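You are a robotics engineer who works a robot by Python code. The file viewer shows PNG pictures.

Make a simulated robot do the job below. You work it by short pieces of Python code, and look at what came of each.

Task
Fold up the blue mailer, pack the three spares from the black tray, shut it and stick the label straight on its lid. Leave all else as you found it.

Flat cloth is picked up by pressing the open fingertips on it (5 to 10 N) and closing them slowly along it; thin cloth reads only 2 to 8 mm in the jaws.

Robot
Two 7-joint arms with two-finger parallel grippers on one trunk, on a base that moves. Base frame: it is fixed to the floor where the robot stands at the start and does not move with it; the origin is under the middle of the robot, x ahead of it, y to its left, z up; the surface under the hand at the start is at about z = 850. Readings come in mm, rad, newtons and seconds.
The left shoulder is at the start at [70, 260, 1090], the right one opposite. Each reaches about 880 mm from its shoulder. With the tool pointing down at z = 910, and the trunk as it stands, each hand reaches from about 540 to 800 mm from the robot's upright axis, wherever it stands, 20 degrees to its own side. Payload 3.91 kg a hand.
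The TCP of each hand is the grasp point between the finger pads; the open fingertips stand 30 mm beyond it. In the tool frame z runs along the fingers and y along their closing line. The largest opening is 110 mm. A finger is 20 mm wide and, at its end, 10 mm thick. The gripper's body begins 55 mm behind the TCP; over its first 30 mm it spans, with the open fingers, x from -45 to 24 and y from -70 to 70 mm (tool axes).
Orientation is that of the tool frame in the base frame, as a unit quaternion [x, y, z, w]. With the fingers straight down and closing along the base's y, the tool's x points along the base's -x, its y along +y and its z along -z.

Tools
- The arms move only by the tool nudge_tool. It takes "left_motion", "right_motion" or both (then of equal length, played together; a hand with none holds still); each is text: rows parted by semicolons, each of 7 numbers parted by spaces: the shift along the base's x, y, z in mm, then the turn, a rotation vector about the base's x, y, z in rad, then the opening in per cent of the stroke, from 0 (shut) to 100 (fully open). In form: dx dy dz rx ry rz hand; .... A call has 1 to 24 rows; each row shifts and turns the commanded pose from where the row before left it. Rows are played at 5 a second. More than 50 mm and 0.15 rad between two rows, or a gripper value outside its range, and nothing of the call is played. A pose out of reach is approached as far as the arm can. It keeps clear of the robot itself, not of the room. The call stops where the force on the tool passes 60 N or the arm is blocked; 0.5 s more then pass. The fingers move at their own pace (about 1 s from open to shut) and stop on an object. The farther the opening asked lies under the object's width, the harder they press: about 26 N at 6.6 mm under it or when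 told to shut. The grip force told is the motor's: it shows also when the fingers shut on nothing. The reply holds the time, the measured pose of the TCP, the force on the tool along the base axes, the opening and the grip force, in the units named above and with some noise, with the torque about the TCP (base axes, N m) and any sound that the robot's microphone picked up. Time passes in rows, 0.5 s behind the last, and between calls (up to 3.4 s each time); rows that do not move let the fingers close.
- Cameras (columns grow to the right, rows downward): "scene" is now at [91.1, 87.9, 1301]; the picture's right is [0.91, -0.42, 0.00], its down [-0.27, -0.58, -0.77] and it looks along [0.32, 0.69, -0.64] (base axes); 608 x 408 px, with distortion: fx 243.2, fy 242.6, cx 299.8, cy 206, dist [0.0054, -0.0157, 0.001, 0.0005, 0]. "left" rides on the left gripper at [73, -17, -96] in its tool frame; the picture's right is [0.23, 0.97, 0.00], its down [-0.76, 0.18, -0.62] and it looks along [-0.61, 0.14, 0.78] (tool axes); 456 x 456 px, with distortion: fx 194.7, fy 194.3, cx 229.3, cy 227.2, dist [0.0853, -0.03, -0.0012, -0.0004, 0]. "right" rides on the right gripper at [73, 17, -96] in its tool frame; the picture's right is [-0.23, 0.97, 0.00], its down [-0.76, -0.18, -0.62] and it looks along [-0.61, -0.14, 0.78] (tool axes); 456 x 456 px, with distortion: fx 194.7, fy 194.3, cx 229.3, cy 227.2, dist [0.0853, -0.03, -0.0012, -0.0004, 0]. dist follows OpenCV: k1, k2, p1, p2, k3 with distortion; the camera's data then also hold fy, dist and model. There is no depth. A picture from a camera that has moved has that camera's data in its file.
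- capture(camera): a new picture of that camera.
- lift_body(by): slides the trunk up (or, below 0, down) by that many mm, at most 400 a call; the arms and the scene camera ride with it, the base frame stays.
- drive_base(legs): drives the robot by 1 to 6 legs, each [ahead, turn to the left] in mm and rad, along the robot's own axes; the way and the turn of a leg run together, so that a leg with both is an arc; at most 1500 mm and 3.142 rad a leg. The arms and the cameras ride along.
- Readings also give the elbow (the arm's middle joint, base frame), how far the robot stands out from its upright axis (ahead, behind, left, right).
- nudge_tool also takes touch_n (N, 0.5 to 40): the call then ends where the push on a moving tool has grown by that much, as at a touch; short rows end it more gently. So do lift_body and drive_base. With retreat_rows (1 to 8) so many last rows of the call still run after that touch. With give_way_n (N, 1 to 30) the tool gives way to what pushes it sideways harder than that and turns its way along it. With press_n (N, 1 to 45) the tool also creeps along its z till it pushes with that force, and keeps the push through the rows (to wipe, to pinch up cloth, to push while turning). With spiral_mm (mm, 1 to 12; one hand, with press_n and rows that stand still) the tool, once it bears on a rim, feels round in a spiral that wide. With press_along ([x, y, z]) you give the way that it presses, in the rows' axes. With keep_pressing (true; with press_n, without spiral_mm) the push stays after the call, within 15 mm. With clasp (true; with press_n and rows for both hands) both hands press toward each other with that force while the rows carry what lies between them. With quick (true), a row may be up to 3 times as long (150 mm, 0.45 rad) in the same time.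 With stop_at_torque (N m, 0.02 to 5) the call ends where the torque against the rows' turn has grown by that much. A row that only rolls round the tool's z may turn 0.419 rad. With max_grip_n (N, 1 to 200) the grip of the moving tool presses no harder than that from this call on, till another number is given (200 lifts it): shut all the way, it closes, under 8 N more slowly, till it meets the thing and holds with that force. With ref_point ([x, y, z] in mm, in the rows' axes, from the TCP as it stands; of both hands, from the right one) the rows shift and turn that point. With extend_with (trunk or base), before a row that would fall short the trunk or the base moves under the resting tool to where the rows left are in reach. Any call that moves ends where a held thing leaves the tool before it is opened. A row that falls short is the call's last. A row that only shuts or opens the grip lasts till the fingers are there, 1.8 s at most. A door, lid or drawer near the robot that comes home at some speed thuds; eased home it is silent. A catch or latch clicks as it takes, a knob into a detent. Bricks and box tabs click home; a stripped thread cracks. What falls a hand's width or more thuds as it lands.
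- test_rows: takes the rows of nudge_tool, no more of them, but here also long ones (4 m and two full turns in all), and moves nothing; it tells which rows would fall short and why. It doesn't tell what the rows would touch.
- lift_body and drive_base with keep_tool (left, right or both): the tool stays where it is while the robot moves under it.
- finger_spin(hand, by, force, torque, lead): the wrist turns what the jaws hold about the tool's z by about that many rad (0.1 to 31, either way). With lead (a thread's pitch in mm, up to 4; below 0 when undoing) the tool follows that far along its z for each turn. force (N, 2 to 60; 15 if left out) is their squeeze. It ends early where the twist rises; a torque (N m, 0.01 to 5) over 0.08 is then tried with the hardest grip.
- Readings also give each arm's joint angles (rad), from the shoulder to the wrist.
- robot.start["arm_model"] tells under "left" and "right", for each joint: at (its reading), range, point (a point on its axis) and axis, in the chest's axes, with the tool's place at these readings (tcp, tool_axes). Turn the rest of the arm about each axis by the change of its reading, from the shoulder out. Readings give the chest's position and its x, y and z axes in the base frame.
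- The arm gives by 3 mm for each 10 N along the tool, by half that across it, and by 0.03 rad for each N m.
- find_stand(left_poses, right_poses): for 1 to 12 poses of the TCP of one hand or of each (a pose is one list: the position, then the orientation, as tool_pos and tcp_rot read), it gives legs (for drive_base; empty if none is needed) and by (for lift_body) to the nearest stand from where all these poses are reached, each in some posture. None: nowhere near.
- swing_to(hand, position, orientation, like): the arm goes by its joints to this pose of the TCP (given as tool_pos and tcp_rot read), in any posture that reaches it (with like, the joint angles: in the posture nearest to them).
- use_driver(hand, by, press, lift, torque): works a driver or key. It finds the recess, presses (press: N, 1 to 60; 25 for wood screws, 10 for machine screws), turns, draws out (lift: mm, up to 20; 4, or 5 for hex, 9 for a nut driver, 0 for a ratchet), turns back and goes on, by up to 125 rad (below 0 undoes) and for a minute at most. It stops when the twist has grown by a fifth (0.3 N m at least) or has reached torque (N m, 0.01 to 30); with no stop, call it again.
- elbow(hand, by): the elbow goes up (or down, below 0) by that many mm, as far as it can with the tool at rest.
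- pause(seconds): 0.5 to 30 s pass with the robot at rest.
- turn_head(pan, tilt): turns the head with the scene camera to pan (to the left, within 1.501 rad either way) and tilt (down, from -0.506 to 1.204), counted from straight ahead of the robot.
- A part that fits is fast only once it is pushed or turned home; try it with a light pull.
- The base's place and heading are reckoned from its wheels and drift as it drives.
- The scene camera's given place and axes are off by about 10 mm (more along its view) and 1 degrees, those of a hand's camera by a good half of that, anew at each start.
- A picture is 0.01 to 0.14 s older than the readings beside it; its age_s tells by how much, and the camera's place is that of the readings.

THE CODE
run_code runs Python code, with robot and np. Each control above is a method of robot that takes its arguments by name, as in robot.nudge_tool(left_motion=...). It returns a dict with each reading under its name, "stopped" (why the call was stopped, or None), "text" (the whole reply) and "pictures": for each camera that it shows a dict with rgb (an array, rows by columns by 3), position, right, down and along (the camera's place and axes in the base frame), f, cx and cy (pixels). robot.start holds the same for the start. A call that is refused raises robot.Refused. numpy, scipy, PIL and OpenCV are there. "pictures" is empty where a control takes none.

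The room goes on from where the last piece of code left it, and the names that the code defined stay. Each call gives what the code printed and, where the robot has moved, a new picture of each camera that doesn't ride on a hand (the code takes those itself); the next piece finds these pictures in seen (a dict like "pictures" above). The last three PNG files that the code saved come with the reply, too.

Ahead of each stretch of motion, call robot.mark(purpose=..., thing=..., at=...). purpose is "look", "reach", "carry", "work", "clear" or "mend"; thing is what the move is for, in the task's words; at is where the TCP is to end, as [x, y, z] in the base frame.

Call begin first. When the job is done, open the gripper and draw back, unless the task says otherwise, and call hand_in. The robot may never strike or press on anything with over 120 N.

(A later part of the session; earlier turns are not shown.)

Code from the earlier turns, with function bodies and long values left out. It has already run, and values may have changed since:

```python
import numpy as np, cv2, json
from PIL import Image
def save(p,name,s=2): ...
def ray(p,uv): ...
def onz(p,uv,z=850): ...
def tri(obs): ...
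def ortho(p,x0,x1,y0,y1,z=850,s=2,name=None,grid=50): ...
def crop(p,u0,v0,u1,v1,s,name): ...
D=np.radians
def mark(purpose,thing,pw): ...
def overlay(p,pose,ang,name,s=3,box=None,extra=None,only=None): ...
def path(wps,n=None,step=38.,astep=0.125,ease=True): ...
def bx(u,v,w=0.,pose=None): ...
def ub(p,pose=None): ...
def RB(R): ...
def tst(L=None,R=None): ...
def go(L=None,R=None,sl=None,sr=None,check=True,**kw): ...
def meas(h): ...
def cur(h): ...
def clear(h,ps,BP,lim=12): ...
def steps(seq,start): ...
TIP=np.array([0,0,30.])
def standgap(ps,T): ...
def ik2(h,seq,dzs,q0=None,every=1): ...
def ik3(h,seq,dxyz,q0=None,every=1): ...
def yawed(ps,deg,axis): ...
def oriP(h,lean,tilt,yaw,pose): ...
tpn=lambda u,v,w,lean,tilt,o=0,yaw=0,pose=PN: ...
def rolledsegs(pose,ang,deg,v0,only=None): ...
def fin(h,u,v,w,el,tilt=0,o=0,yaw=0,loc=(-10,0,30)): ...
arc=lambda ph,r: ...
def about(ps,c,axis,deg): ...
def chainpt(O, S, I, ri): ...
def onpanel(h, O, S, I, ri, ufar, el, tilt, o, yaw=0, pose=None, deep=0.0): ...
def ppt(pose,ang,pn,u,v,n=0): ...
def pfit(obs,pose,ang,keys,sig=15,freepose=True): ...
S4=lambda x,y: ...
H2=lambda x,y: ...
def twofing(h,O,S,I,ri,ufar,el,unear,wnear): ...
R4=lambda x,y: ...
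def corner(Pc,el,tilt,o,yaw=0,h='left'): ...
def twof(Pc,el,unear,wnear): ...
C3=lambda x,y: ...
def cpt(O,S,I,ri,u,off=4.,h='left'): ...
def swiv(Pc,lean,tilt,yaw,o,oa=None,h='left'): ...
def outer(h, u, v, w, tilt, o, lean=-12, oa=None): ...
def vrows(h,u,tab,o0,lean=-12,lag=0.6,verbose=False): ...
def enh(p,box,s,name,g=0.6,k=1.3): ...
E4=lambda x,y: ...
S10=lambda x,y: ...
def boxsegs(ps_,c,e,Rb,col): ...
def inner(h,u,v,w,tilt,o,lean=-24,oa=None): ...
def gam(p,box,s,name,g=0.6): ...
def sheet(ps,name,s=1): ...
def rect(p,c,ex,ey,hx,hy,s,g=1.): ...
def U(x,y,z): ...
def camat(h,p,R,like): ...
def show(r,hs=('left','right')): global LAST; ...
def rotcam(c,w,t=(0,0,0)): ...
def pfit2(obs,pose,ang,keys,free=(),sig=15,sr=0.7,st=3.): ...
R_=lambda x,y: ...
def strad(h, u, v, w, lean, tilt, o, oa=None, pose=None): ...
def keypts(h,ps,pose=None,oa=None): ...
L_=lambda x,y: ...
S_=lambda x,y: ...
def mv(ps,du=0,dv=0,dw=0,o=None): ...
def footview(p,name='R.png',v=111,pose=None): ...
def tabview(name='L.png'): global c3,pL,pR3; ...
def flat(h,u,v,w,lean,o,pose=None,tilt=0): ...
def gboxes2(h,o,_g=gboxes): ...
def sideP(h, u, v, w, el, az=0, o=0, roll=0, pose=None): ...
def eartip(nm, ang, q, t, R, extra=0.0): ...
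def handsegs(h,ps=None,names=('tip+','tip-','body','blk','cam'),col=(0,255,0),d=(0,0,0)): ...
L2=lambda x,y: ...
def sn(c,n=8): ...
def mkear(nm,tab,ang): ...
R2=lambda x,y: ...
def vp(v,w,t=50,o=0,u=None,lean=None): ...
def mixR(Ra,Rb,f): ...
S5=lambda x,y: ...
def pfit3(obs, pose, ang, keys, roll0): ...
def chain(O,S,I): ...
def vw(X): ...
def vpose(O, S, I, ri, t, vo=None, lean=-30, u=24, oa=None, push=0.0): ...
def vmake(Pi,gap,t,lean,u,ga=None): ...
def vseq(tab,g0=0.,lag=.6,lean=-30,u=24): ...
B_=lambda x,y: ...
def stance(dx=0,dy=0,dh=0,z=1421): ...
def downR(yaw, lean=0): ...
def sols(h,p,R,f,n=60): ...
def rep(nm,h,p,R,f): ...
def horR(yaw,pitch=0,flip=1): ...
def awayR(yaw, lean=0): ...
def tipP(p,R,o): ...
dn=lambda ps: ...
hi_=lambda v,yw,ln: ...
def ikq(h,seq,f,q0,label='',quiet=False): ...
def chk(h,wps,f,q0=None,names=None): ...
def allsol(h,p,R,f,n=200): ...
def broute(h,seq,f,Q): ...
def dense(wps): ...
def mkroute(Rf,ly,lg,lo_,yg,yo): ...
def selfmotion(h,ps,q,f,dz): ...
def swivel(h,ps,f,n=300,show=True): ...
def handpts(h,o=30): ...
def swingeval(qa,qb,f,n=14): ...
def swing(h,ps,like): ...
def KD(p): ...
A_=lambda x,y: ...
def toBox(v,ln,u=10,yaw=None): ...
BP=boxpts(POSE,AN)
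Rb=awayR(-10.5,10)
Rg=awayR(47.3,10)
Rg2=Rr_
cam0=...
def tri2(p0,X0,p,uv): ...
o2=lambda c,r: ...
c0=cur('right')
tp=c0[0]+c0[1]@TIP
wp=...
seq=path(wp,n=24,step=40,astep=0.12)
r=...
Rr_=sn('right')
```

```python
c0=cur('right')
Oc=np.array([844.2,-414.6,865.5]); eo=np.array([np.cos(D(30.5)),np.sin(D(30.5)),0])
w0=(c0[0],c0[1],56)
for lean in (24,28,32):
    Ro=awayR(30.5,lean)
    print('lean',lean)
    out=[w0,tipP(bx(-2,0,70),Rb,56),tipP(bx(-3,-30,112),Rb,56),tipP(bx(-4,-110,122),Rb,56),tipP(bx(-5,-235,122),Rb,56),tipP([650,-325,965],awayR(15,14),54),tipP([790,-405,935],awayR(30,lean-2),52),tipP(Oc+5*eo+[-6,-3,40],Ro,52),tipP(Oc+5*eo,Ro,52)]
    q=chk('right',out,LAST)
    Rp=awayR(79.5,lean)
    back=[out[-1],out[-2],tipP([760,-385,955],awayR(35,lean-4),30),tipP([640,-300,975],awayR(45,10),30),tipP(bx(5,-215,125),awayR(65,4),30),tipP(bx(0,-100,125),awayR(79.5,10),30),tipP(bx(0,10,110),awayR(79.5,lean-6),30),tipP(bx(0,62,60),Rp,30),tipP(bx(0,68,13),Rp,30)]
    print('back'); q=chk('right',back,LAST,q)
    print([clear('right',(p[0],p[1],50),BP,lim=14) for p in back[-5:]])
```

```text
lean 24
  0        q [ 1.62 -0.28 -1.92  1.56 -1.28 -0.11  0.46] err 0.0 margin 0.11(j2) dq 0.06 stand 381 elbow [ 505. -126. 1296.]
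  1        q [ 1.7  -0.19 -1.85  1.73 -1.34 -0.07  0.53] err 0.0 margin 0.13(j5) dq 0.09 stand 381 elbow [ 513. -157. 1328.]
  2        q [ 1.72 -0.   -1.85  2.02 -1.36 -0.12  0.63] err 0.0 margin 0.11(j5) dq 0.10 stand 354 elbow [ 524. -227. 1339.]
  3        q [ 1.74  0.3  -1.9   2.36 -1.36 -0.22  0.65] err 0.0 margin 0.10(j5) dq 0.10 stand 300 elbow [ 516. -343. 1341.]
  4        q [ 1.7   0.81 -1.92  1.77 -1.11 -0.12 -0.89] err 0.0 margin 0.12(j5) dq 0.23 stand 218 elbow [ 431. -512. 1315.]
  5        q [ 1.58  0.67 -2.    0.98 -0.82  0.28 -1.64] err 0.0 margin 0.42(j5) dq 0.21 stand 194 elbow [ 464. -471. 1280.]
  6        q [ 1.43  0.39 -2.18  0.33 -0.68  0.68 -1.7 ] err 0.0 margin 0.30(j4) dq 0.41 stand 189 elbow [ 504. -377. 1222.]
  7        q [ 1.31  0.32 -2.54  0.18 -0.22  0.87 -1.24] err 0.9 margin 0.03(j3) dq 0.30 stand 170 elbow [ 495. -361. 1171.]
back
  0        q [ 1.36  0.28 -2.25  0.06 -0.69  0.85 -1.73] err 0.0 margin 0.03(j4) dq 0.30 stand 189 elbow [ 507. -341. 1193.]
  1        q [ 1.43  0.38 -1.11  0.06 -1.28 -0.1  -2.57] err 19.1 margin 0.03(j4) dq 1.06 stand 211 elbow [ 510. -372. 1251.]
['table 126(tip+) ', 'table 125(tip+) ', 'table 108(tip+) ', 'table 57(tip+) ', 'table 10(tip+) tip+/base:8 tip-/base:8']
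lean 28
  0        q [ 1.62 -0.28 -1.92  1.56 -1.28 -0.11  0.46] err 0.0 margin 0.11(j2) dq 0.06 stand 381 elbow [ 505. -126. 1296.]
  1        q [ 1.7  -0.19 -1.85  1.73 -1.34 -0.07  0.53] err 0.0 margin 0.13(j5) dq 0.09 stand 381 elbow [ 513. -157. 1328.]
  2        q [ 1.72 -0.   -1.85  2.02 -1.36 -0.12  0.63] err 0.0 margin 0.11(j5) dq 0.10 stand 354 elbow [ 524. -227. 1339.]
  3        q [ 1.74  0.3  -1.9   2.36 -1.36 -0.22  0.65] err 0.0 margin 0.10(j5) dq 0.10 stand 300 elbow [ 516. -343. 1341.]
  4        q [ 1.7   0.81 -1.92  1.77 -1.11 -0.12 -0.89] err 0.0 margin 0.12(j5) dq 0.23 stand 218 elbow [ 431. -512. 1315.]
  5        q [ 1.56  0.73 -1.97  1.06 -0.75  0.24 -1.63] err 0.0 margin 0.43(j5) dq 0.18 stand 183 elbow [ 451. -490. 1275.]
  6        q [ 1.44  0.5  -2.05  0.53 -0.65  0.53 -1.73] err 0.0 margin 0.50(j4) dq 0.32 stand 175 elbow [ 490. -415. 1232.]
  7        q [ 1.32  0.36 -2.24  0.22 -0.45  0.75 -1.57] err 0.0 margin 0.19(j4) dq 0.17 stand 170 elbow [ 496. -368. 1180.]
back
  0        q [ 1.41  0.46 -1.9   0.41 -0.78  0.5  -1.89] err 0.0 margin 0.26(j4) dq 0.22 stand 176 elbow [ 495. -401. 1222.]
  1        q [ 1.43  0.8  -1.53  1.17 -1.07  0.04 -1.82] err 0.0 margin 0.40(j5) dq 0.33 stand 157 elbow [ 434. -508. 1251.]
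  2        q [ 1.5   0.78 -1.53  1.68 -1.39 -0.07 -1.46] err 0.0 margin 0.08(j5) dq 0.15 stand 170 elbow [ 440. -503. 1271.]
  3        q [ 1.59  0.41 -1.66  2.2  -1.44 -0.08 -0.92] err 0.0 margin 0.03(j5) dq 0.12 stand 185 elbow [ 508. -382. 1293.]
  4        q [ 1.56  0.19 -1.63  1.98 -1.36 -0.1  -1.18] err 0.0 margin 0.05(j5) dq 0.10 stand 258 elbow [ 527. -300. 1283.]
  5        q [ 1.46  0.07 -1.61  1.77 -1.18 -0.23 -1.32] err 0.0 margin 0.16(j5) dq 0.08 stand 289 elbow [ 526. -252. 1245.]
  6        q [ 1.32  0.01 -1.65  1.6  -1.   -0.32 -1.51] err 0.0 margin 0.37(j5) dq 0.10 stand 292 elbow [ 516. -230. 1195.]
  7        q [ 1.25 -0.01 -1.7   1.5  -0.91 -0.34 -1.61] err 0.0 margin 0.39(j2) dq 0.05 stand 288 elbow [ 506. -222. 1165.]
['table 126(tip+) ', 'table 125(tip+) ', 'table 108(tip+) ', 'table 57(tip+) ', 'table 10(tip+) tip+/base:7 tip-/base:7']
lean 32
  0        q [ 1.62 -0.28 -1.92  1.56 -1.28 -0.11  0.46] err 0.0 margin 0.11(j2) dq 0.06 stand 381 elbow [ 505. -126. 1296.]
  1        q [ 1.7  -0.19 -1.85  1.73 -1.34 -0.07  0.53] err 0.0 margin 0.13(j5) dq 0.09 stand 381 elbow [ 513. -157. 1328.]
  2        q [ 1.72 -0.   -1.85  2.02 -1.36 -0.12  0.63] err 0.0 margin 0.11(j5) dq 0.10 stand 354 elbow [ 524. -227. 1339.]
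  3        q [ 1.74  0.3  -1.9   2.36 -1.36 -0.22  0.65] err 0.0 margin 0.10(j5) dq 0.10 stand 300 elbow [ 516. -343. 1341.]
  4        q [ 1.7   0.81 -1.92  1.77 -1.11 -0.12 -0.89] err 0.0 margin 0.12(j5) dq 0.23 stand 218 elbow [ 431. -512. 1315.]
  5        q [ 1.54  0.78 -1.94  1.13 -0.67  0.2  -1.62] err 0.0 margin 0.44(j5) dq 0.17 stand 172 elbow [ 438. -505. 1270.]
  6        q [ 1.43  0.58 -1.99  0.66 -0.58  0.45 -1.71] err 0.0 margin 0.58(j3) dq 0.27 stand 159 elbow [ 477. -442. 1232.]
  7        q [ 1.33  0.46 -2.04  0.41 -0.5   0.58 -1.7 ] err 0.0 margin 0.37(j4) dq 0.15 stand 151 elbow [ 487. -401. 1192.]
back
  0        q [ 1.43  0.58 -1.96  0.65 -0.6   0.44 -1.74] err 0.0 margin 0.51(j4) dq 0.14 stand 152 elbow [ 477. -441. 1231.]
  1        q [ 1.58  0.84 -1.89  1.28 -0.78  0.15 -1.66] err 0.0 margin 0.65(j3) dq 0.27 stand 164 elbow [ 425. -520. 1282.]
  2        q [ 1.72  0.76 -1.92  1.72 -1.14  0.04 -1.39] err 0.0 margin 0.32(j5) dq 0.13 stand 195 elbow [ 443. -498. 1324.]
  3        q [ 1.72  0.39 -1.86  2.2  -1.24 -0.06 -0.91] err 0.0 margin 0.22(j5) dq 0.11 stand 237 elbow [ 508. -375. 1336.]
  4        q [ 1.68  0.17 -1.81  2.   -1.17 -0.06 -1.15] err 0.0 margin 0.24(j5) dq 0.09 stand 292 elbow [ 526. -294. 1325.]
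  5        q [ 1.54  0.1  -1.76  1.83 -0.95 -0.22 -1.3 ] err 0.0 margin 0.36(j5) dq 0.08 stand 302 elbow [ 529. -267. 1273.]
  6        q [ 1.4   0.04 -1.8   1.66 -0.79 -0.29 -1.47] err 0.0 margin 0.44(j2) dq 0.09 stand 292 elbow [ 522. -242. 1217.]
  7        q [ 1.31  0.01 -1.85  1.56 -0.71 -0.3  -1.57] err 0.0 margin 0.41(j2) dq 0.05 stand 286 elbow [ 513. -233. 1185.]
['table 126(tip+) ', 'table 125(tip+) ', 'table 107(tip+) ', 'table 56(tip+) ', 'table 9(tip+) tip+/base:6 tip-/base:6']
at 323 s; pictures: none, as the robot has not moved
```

```python
lean=32; Ro=awayR(30.5,lean)
out=[w0,tipP(bx(-2,0,70),Rb,56),tipP(bx(-3,-30,112),Rb,56),tipP(bx(-4,-110,122),Rb,56),tipP(bx(-5,-235,122),Rb,56),tipP([650,-325,965],awayR(15,14),54),tipP([785,-400,940],awayR(29,lean-3),52),tipP(Oc+8*eo+[-8,-4,38],Ro,52)]
seq=[w0,w0]+path(out,step=42,astep=0.13)
print(len(seq),steps(seq,c0))
for ps in seq[:14]: print(ub(ps[0]+ps[1]@TIP).round(0),round(ps[2]),clear('right',ps,BP,lim=12))
mark('clear','green spare (seal kit)',seq[6][0])
r=go(R=seq[:7])
mark('reach','orange spare (bearing)',seq[-1][0])
r=go(R=seq[7:])
Ro1=sn('right'); save(Ro1,'b.png',2)
ortho(Ro1,780,910,-480,-350,z=864,s=6,name='c.png',grid=10)
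```

```text
25 (np.float64(41.66759470548421), 0.08433323305161136)
[-2.  1.  5.] 56 table 5(tip-) tip+/base:2 tip-/base:2 cam/L:12
[-2.  1.  5.] 56 table 5(tip-) tip+/base:2 tip-/base:2 cam/L:12
[-2.  1. 26.] 56 table 26(tip-) 
[-2.  0. 62.] 56 table 62(tip-) 
[ -2. -12.  97.] 56 table 97(tip+) 
[ -3. -40. 115.] 56 table 114(tip+) 
[ -4. -77. 120.] 56 table 120(tip+) 
[  -4. -115.  122.] 56 table 122(tip+) 
[  -6. -153.  122.] 56 table 122(tip+) 
[  -8. -191.  122.] 56 table 122(tip+) 
[  -6. -226.  122.] 56 table 122(tip+) 
[   2. -255.  122.] 56 table 122(tip+) 
[  23. -281.  121.] 55 table 121(tip+) 
[  51. -303.  121.] 55 table 120(tip+) 
t 325.5 stopped: None chest z 1286.4
  L [ 530.   277.2 1019.9] z [ 0.38  -0.409 -0.829] y [-0.161 -0.912  0.376] F [0.9 0.3 0.5] M [-0.01 -0.02 -0.02] op 26.3 0.0 q [ 1.66  1.14 -1.89  2.31 -0.78 -0.29 -0.64]
  R [502.8   6.6 998.3] z [ 0.171 -0.032 -0.985] y [-0.182 -0.983  0.   ] F [ 0.5 -0.4 -0.6] M [-0.02  0.02  0.04] op 61.7 0.1 q [ 1.81 -0.11 -1.95  1.93 -1.21 -0.06  0.63]
t 330.5 stopped: None chest z 1288.9
  L [ 529.8  276.7 1020.2] z [ 0.38  -0.409 -0.829] y [-0.161 -0.912  0.376] F [ 0.8 -0.2 -0.4] M [-0.01 -0.01 -0.02] op 26.3 0.1 q [ 1.65  1.14 -1.89  2.31 -0.78 -0.3  -0.64]
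  R [ 831.2 -423.7  931.4] z [ 0.456  0.268 -0.849] y [ 0.507 -0.862  0.001] F [-0.3  0.2 -0.5] M [-0.03  0.    0.03] op 57.6 0.0 q [ 1.47  0.57 -2.14  0.69 -0.47  0.49 -1.58]
at 330 s; pictures: scene, b.png, c.png
```

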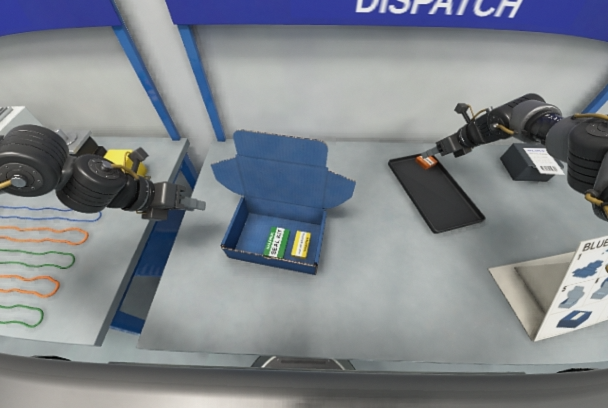

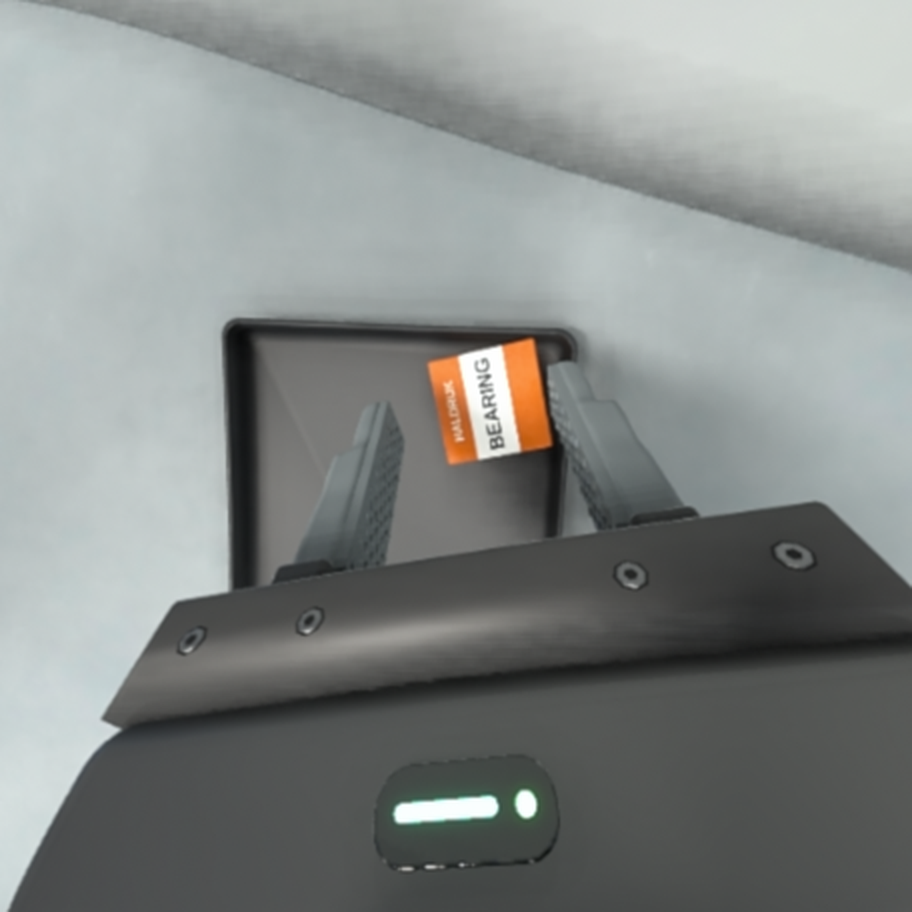

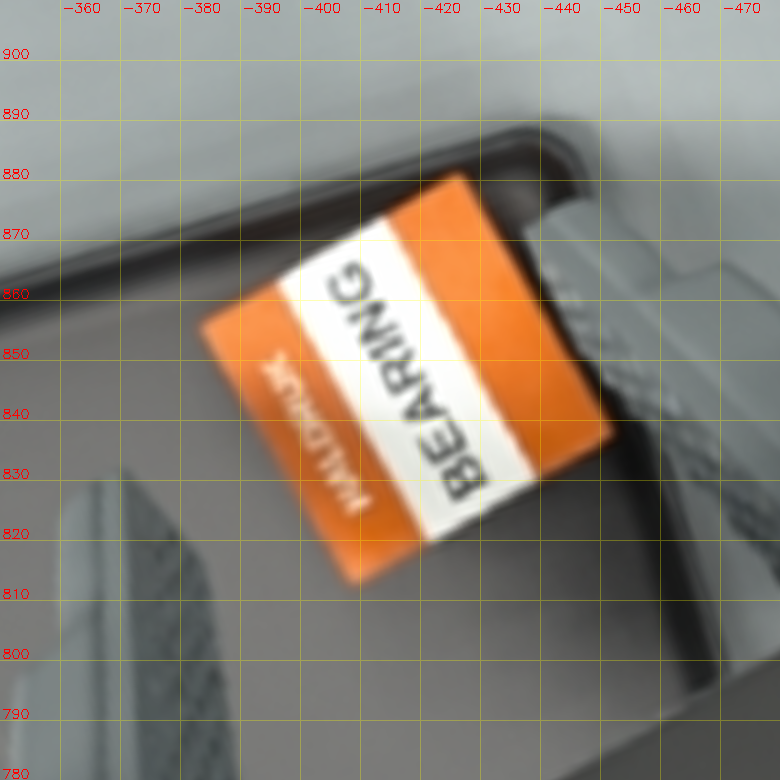

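```python
cs=[tri([(Ro1,R2(*a)),(Rg2,R2(*b))]) for a,b in (((428.5,362),(626,1)),((534,338),(849,22)),((552.5,447),(753,270)),((449,464),(576,260)))]
for X,e in cs: print(X.round(1),np.round(e,2))
C4=np.array([onz(Ro1,R2(*a),865.5)[0] for a in ((428.5,362),(534,338),(552.5,447),(449,464))]); print(C4.round(1),C4.mean(0))
Oc=C4.mean(0); d_=(C4[0]-C4[3]+C4[1]-C4[2])/2; yo=np.degrees(np.arctan2(d_[1],d_[0])); print(yo,np.linalg.norm(d_),np.linalg.norm(C4[1]-C4[0]),np.linalg.norm(C4[2]-C4[3]))
eo=np.array([np.cos(D(yo)),np.sin(D(yo)),0]); no=np.array([eo[1],-eo[0],0]); Ro=awayR(yo,32)
tp=Oc+15*eo-2.2*no; tp[2]=862.8
g=tipP(tp,Ro,52)
q=chk('right',[cur('right'),g],LAST)
overlay(Ro1,None,None,'a.png',s=3,extra=handsegs('right',g,names=('tip+','tip-')),box=(150,120,330,300))
```

```text
[ 856.3 -382.9  861.9] [0.45 0.45]
[ 881.9 -426.7  862.8] [0.56 0.56]
[ 837.7 -452.5  862.9] [0.77 0.77]
[ 812.6 -408.6  863. ] [0.28 0.28]
[[ 855.9 -384.1  865.5]
 [ 881.1 -427.1  865.5]
 [ 837.3 -452.6  865.5]
 [ 812.9 -409.   865.5]] [ 846.784 -418.204  865.5  ]
30.13343602430197 50.24325224372481 49.84237865804026 49.996365475404154
  0        q [ 1.31  0.39 -2.21  0.28 -0.35  0.7  -1.52] err 0.0 margin 0.25(j4) dq 0.26 stand 157 elbow [ 492. -380. 1177.]
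at 330 s; pictures: a.png
```

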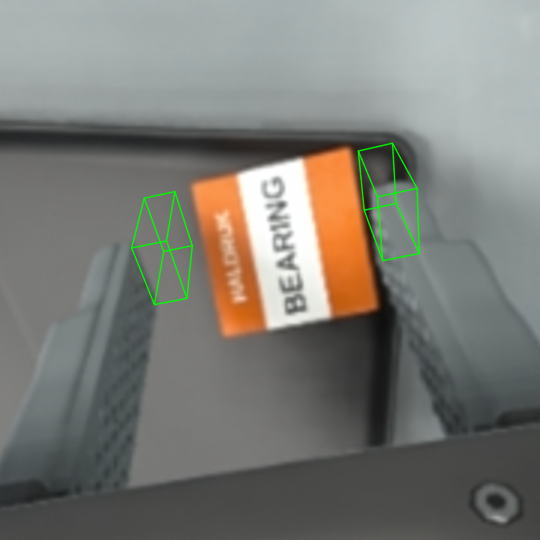

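```python
tp[2]=861.8; g=tipP(tp,Ro,52)
up=lambda ps,d:(ps[0]+[0,0,d],ps[1],ps[2])
mark('reach','orange spare (bearing)',g[0])
r=go(R=path([cur('right'),up(g,12)],n=3)+[up(g,7),up(g,3),g],touch_n=3)
print((meas('right')[0]-g[0]).round(1))
Ro2=sn('right'); crop(Ro2,140,100,340,300,4,'b.png')
```

```text
t 332.7 stopped: stopped in row 5 (right hand): the force on the tool changed by as much as was asked; the commanded pose now lies on the row's line, as far along as the tool got chest z 1288.8
  L [ 529.8  276.5 1020.1] z [ 0.38  -0.409 -0.829] y [-0.161 -0.912  0.376] F [ 0.2 -0.8  0.7] M [-0.01 -0.01 -0.03] op 26.3 0.1 q [ 1.65  1.14 -1.89  2.31 -0.78 -0.3  -0.64]
  R [ 845.1 -417.2  901. ] z [ 0.456  0.266 -0.849] y [ 0.502 -0.865 -0.001] F [1.  0.2 0.9] M [-0.01 -0.04 -0.01] op 57.8 0.2 q [ 1.36  0.45 -2.17  0.43 -0.41  0.61 -1.56]
  >> stopped in row 5 (right hand): the force on the tool changed by as much as was asked; the commanded pose now lies on the row's line, as far along as the tool got
[ 0.2 -0.5 13.8]
at 333 s; pictures: scene, b.png
```

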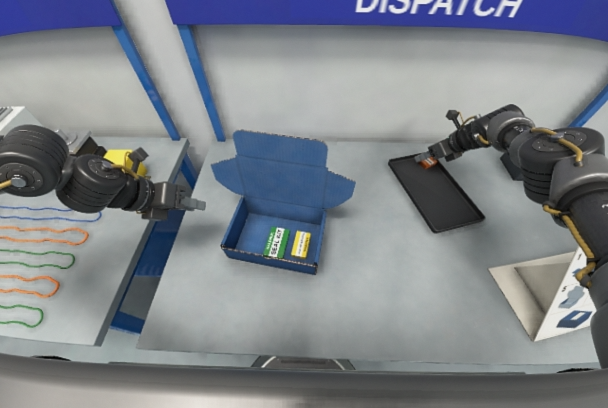

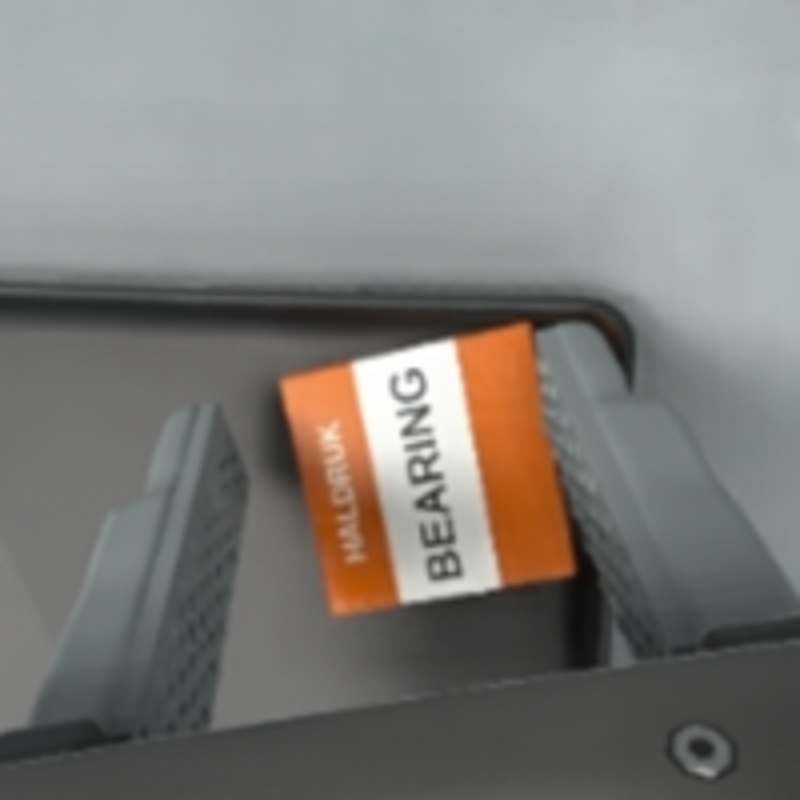

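```python
a=ortho(Ro2,800,900,-470,-370,z=864,s=8,grid=10); b=ortho(Ro1,800,900,-470,-370,z=864,s=8,grid=10)
ps=meas('right'); o=57.8
def foot(im,ps,o):
    for sg in (1,-1):
        pts=[ps[0]+ps[1]@np.array([x,sg*y,30.]) for x,y in ((-10,o/2),(10,o/2),(10,o/2+10),(-10,o/2+10))]
        print(np.array(pts).round(1))
        cv2.polylines(im,[np.array([[(-370-p[1])*8,(900-p[0])*8] for p in pts],np.int32)],True,(0,255,0),1)
foot(b,ps,o)
Image.fromarray(np.hstack([a,b])).save('c.png')
overlay(Ro2,None,None,'a.png',s=5,extra=handsegs('right',names=('tip+','tip-')),box=(150,140,330,300))
print(LAST['text'])
```

```text
[[ 865.9 -438.5  870.2]
 [ 880.6 -430.   880.8]
 [ 885.6 -438.6  880.8]
 [ 870.9 -447.2  870.2]]
[[ 836.9 -388.5  870.3]
 [ 851.6 -380.   880.8]
 [ 846.6 -371.3  880.9]
 [ 831.9 -379.8  870.3]]
time_s: 332.7
left_tool_pos: [287.2, 854.2, 1020.1]
left_tcp_rot: [0.949, 0.116, 0.238, 0.169]
left_contact_force: [0.4, -0.7, 0.7]
left_moment: [-0.01, -0.01, -0.03]
left_opening: 26.3
left_finger_force: 0.1
left_joint angles: [1.649, 1.145, -1.89, 2.307, -0.777, -0.297, -0.642]
left_elbow: [-2.2, 1090.8, 1293.1]
right_tool_pos: [808.0, 298.0, 901.0]
right_tcp_rot: [0.876, 0.397, 0.25, -0.114]
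right_contact_force: [0.9, 0.5, 0.9]
right_moment: [0.0, -0.04, -0.01]
right_opening: 57.8
right_finger_force: 0.2
right_joint angles: [1.365, 0.449, -2.168, 0.431, -0.408, 0.609, -1.562]
right_elbow: [465.2, 201.2, 1201.5]
right joints allow a turn about the tool's z of: [4.712, -1.745]
trunk travel left (down, up): [-799.0, 141.0]
robot x, y, heading: [-48.3, 449.9, 0.325]
stands out: [804.0, 284.0, 664.0, 528.0]
chest position: [-51.1, 447.5, 1288.8]
chest axes: [[0.9468, 0.3219, -0.0001], [-0.3219, 0.9468, 0.0003], [0.0002, -0.0002, 1.0]]
head pan, tilt: [0.051, 0.951]
stopped in row 5 (right hand): the force on the tool changed by as much as was asked; the commanded pose now lies on the row's line, as far along as the tool got
at 333 s; pictures: c.png, a.png
```

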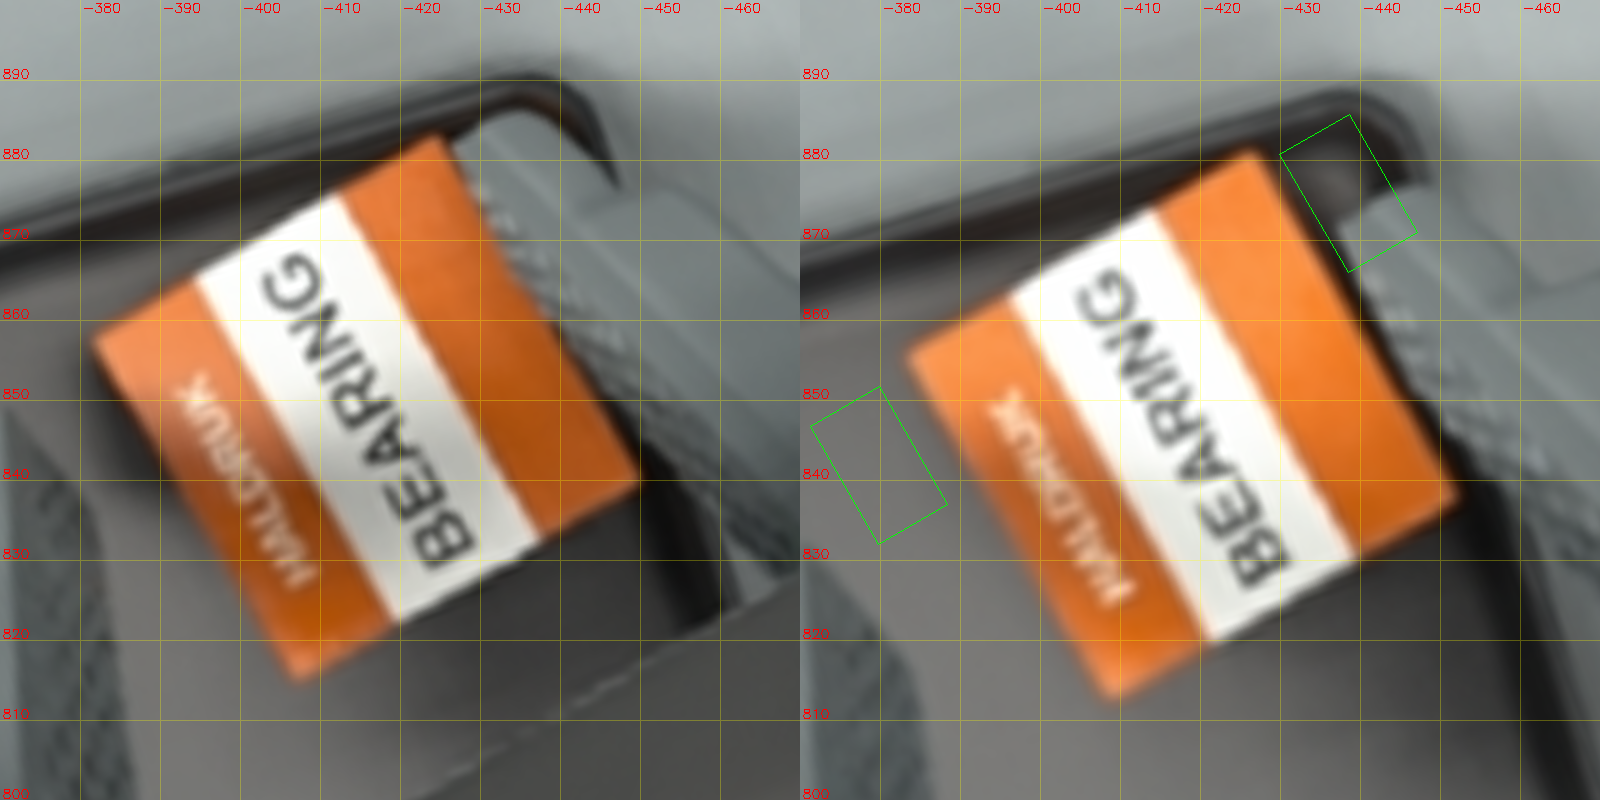

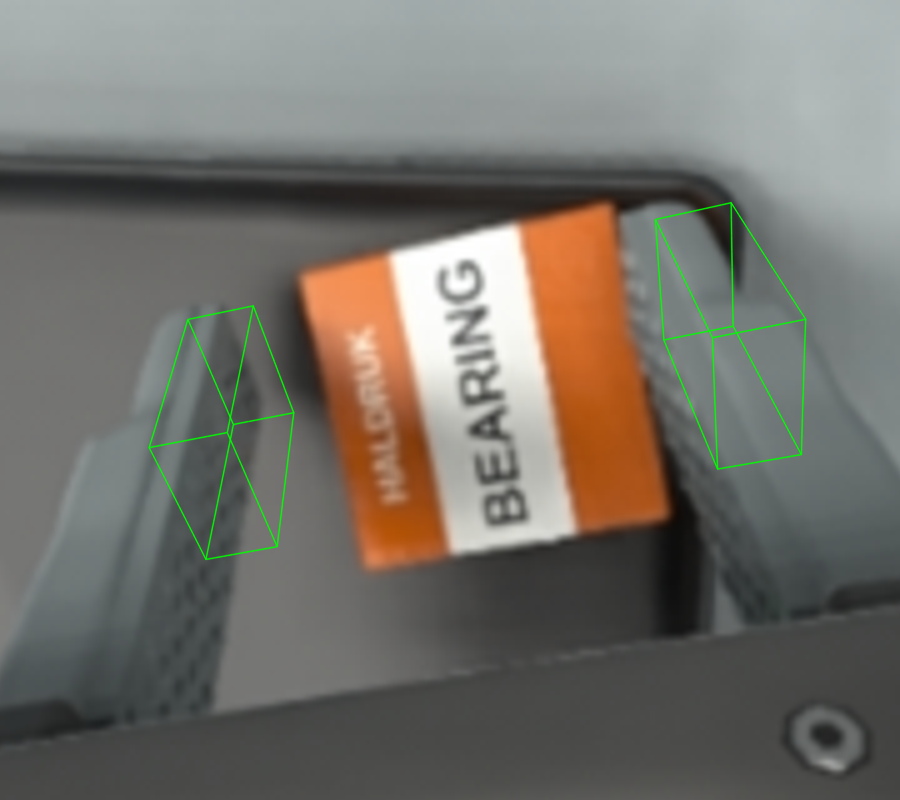

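```python
c1=cur('right'); g2=(np.r_[c1[0][:2]+2.0*no[:2],g[0][2]],Ro,52)
r=go(R=[up(g2,12),up(g2,8),up(g2,5),up(g2,2.5),g2],touch_n=4)
print((meas('right')[0]-g2[0]).round(1))
Ro3=sn('right'); crop(Ro3,140,100,340,300,4,'b.png')
```

```text
t 333.9 stopped: stopped in row 3 (right hand): the force on the tool changed by as much as was asked; the commanded pose now lies on the row's line, as far along as the tool got chest z 1288.8
  L [ 529.9  276.8 1020.1] z [ 0.38  -0.409 -0.829] y [-0.161 -0.912  0.376] F [0. 0. 0.] M [-0.01 -0.02  0.02] op 26.3 0.1 q [ 1.65  1.14 -1.89  2.31 -0.78 -0.3  -0.64]
  R [ 844.8 -417.5  900. ] z [ 0.468  0.265 -0.843] y [ 0.5   -0.866  0.005] F [ 0.6 -0.4  1.5] M [-0.01 -0.1   0.05] op 57.8 0.4 q [ 1.36  0.44 -2.17  0.41 -0.4   0.61 -1.56]
  >> stopped in row 3 (right hand): the force on the tool changed by as much as was asked; the commanded pose now lies on the row's line, as far along as the tool got
[-1.3  1.4 12.8]
at 334 s; pictures: scene, b.png
```

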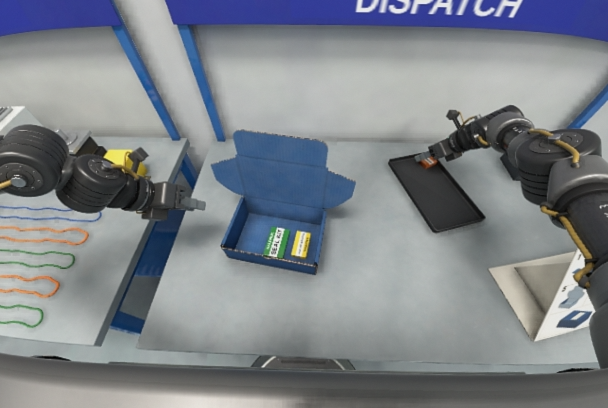

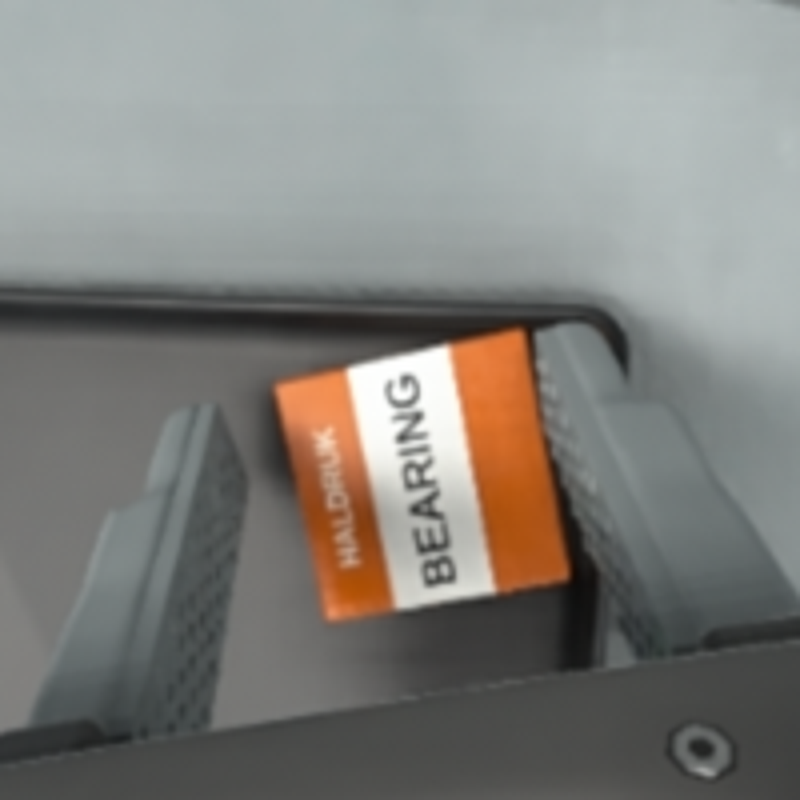

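```python
m=meas('right'); c1=cur('right')
g3=(m[0]+6*eo+1.3*no+[0,0,3],Ro,52)
mark('mend','orange spare (bearing)',g3[0]-[0,0,13])
r=go(R=[up(c1,3),g3])
Ro4=sn('right'); 
a=ortho(Ro4,820,900,-470,-390,z=866,s=10,grid=10)
Image.fromarray(a).save('c.png'); crop(Ro4,230,150,330,260,8,'b.png')
```

```text
t 334.7 stopped: None chest z 1289.6
  L [ 530.1  277.2 1020. ] z [ 0.38  -0.409 -0.829] y [-0.161 -0.912  0.376] F [ 0.3 -0.5  0.8] M [ 0.03 -0.03  0.01] op 26.3 0.0 q [ 1.65  1.14 -1.89  2.31 -0.78 -0.3  -0.64]
  R [ 852.2 -415.1  903.9] z [ 0.452  0.267 -0.851] y [ 0.507 -0.862 -0.001] F [0.2 0.3 0.6] M [0.01 0.01 0.  ] op 57.7 0.1 q [ 1.33  0.38 -2.25  0.26 -0.35  0.74 -1.5 ]
at 335 s; pictures: scene, c.png, b.png
```

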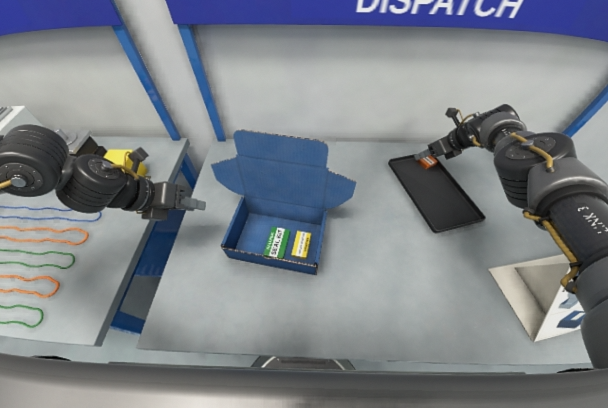

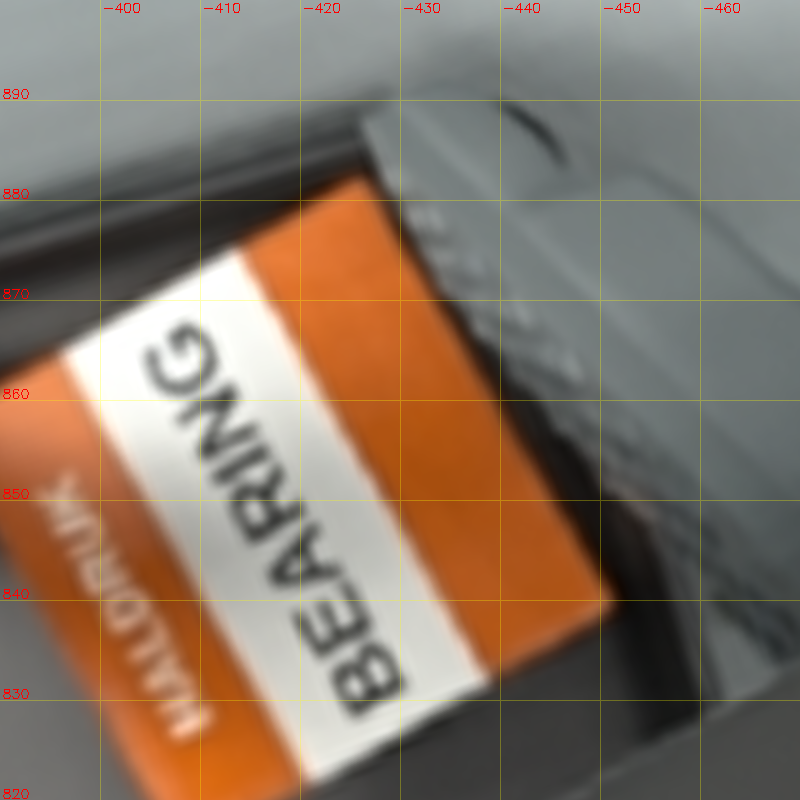

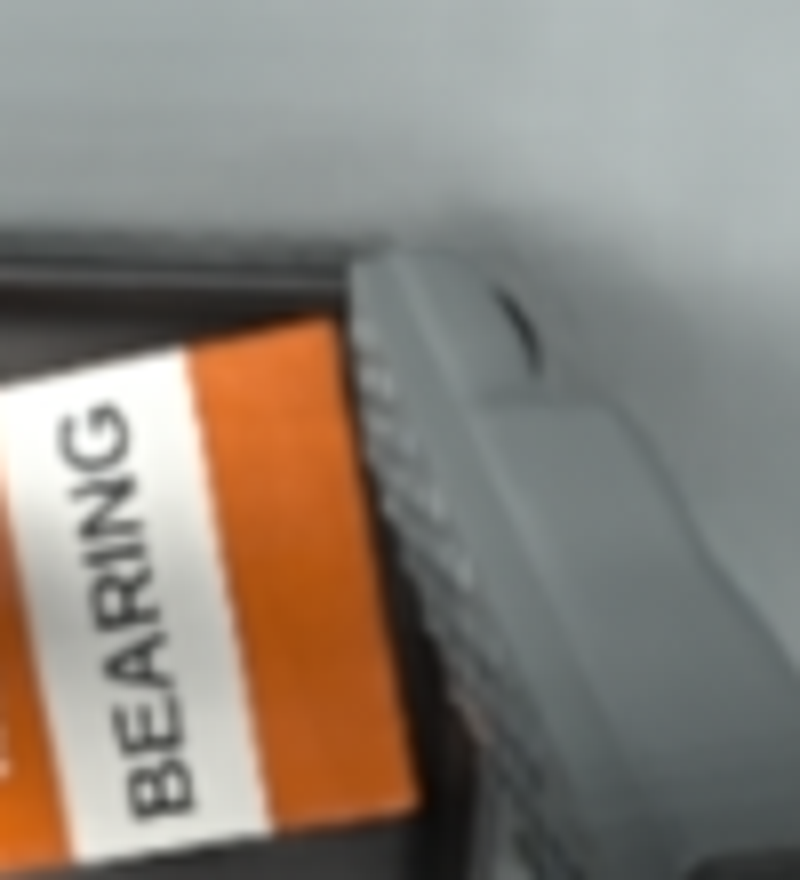

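```python
c1=cur('right')
g4=(c1[0]-3.5*eo-0.3*no+[0,0,-15.5],Ro,52)
seq=[(c1[0]+(g4[0]-c1[0])*f,Ro,52) for f in (.3,.55,.75,.9,1)]
print(tst(R=seq))
r=go(R=seq,touch_n=4)
print((meas('right')[0]-g4[0]).round(1), (meas('right')[0]+meas('right')[1]@TIP).round(1))
Ro5=sn('right'); crop(Ro5,140,100,340,300,4,'b.png')
```

```text
every row is in reach
t 335.8 stopped: stopped in row 3 (right hand): the force on the tool changed by as much as was asked; the commanded pose now lies on the row's line, as far along as the tool got chest z 1289.5
  L [ 529.9  277.  1020. ] z [ 0.38  -0.409 -0.829] y [-0.161 -0.912  0.376] F [ 0.1 -0.   0.5] M [-0.02  0.04  0.02] op 26.3 0.0 q [ 1.65  1.14 -1.89  2.31 -0.78 -0.3  -0.64]
  R [ 852.3 -415.2  900.3] z [ 0.457  0.266 -0.849] y [ 0.5   -0.866 -0.002] F [ 0.4 -0.3  1.2] M [-0.01 -0.03  0.01] op 57.8 0.7 q [ 1.32  0.38 -2.24  0.26 -0.35  0.73 -1.5 ]
  >> stopped in row 3 (right hand): the force on the tool changed by as much as was asked; the commanded pose now lies on the row's line, as far along as the tool got
[ 3.3  1.3 11.9] [ 866.  -407.3  874.8]
at 336 s; pictures: scene, b.png
```

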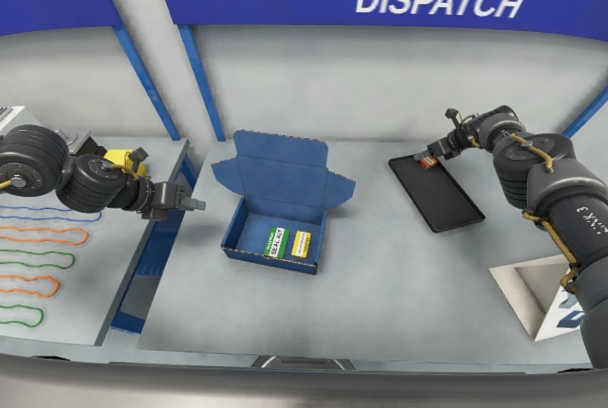

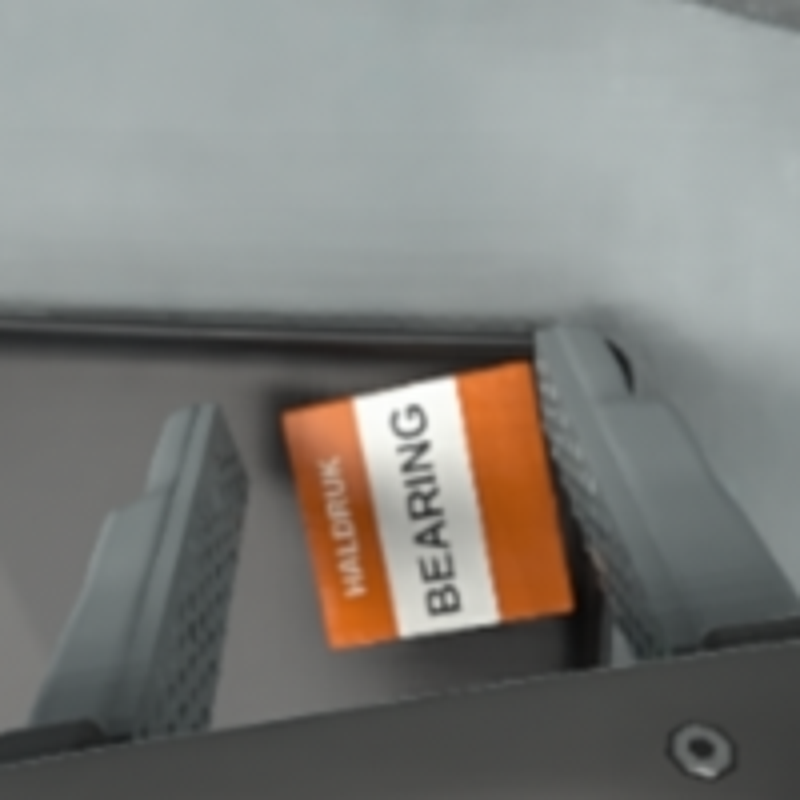

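```python
c1=cur('right')
p1=(c1[0]-14*eo-16*no+[0,0,4],Ro,52)
mark('mend','orange spare (bearing)',p1[0]-[0,0,8])
r=go(R=[(c1[0]+[0,0,4]-2*eo-2*no,Ro,52),p1,up(p1,-2),up(p1,-5),up(p1,-8),up(p1,-11)],touch_n=2.5)
print((meas('right')[0]+meas('right')[1]@np.array([-10,0,30])).round(1))
Ro6=sn('right'); crop(Ro6,140,100,340,300,4,'b.png')
```

```text
t 338.0 stopped: stopped in row 6 (right hand): the force on the tool changed by as much as was asked; the commanded pose now lies on the row's line, as far along as the tool got chest z 1288.4
  L [ 529.9  276.7 1020.1] z [ 0.38  -0.409 -0.829] y [-0.161 -0.912  0.376] F [ 0.4 -0.6 -0.4] M [-0.01 -0.02 -0.02] op 26.3 0.1 q [ 1.65  1.14 -1.89  2.31 -0.78 -0.3  -0.64]
  R [ 829.9 -409.3  901. ] z [ 0.464  0.269 -0.844] y [ 0.499 -0.866 -0.002] F [0.9 0.3 0.4] M [-0.02 -0.02  0.03] op 57.8 0.8 q [ 1.39  0.55 -2.05  0.65 -0.47  0.45 -1.62]
  >> stopped in row 6 (right hand): the force on the tool changed by as much as was asked; the commanded pose now lies on the row's line, as far along as the tool got
[ 836.5 -405.4  870.3]
at 338 s; pictures: scene, b.png
```

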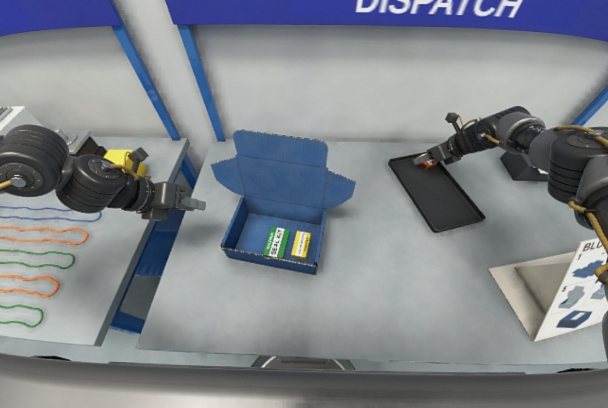

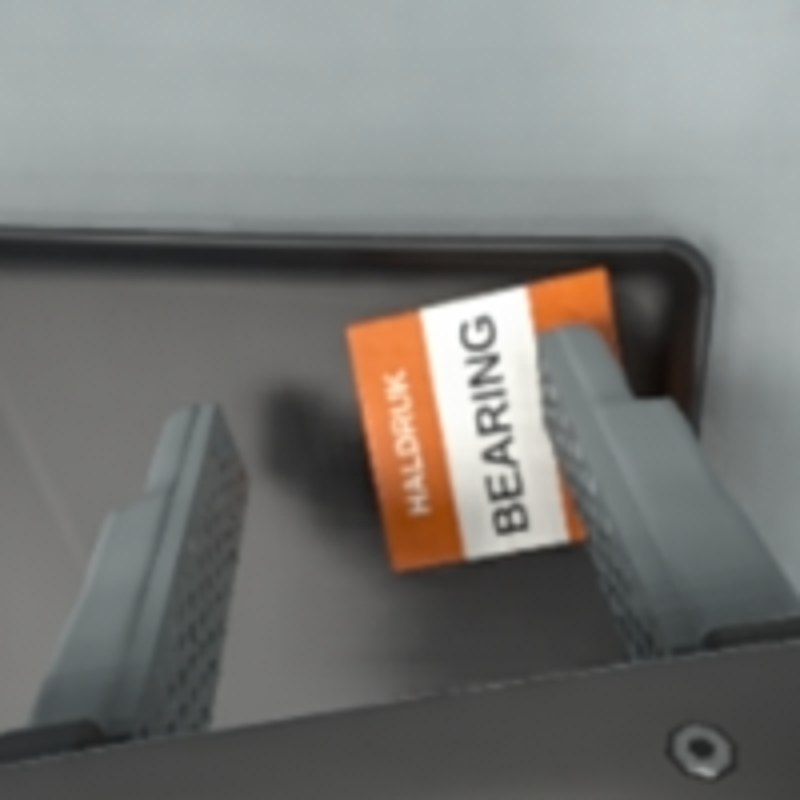

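```python
m=meas('right'); b=(m[0]+[0,0,-2.2],Ro,52)
dv=-16*no-7*eo
seq=[b,b]+[(b[0]+dv*f,Ro,52) for f in (.25,.55,.85,1,1)]
e=(b[0]+dv+19.6*no+1.5*eo+[0,0,8],Ro,59)
seq+=[(b[0]+dv+[0,0,7],Ro,54),(b[0]+dv+11*no+[0,0,9],Ro,59),e]
mark('mend','orange spare (bearing)',e[0])
r=go(R=seq)
Ro7=sn('right'); crop(Ro7,140,100,340,300,4,'b.png')
```

```text
t 340.5 stopped: None chest z 1288.4
  L [ 529.9  276.7 1020.3] z [ 0.38  -0.409 -0.829] y [-0.161 -0.912  0.376] F [0.2 0.5 0.6] M [-0.02  0.02  0.01] op 26.3 0.0 q [ 1.65  1.14 -1.89  2.31 -0.78 -0.3  -0.64]
  R [ 827.2 -413.9  906.9] z [ 0.451  0.269 -0.851] y [ 0.509 -0.861 -0.002] F [-0.6 -0.2  1. ] M [ 0.02 -0.01 -0.01] op 64.8 0.1 q [ 1.41  0.56 -2.06  0.66 -0.49  0.46 -1.64]
at 340 s; pictures: scene, b.png
```

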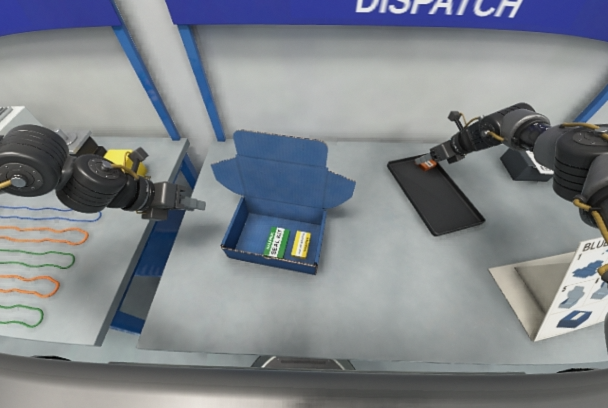

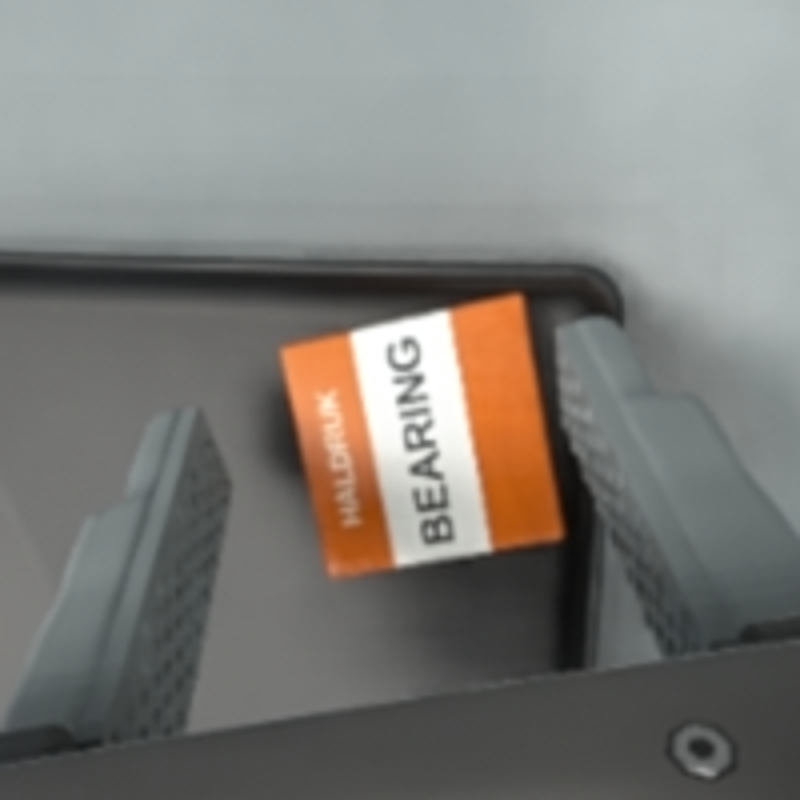

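```python
c1=cur('right'); p1=(c1[0]+2.0*eo,Ro,59)
mark('mend','orange spare (bearing)',p1[0]-[0,0,13])
r=go(R=[up(p1,-4),up(p1,-8),up(p1,-11),up(p1,-14),up(p1,-17),up(p1,-19)],touch_n=2.0)
print((meas('right')[0]+meas('right')[1]@np.array([-10,0,30])).round(1))
Ro8=sn('right'); crop(Ro8,140,100,340,300,4,'b.png')
```

```text
t 341.7 stopped: stopped in row 4 (right hand): the force on the tool changed by as much as was asked; the commanded pose now lies on the row's line, as far along as the tool got chest z 1288.4
  L [ 529.9  276.8 1020.1] z [ 0.38  -0.409 -0.829] y [-0.161 -0.912  0.376] F [ 0.2 -0.2  0. ] M [-0.    0.02  0.02] op 26.3 0.0 q [ 1.65  1.14 -1.89  2.31 -0.78 -0.3  -0.64]
  R [ 829.7 -413.2  899.4] z [ 0.465  0.267 -0.844] y [ 0.501 -0.865  0.003] F [ 1.   0.1 -0.1] M [0.   0.   0.03] op 64.8 0.2 q [ 1.39  0.55 -2.05  0.63 -0.47  0.46 -1.63]
  >> stopped in row 4 (right hand): the force on the tool changed by as much as was asked; the commanded pose now lies on the row's line, as far along as the tool got
[ 836.3 -409.4  868.7]
at 342 s; pictures: scene, b.png
```

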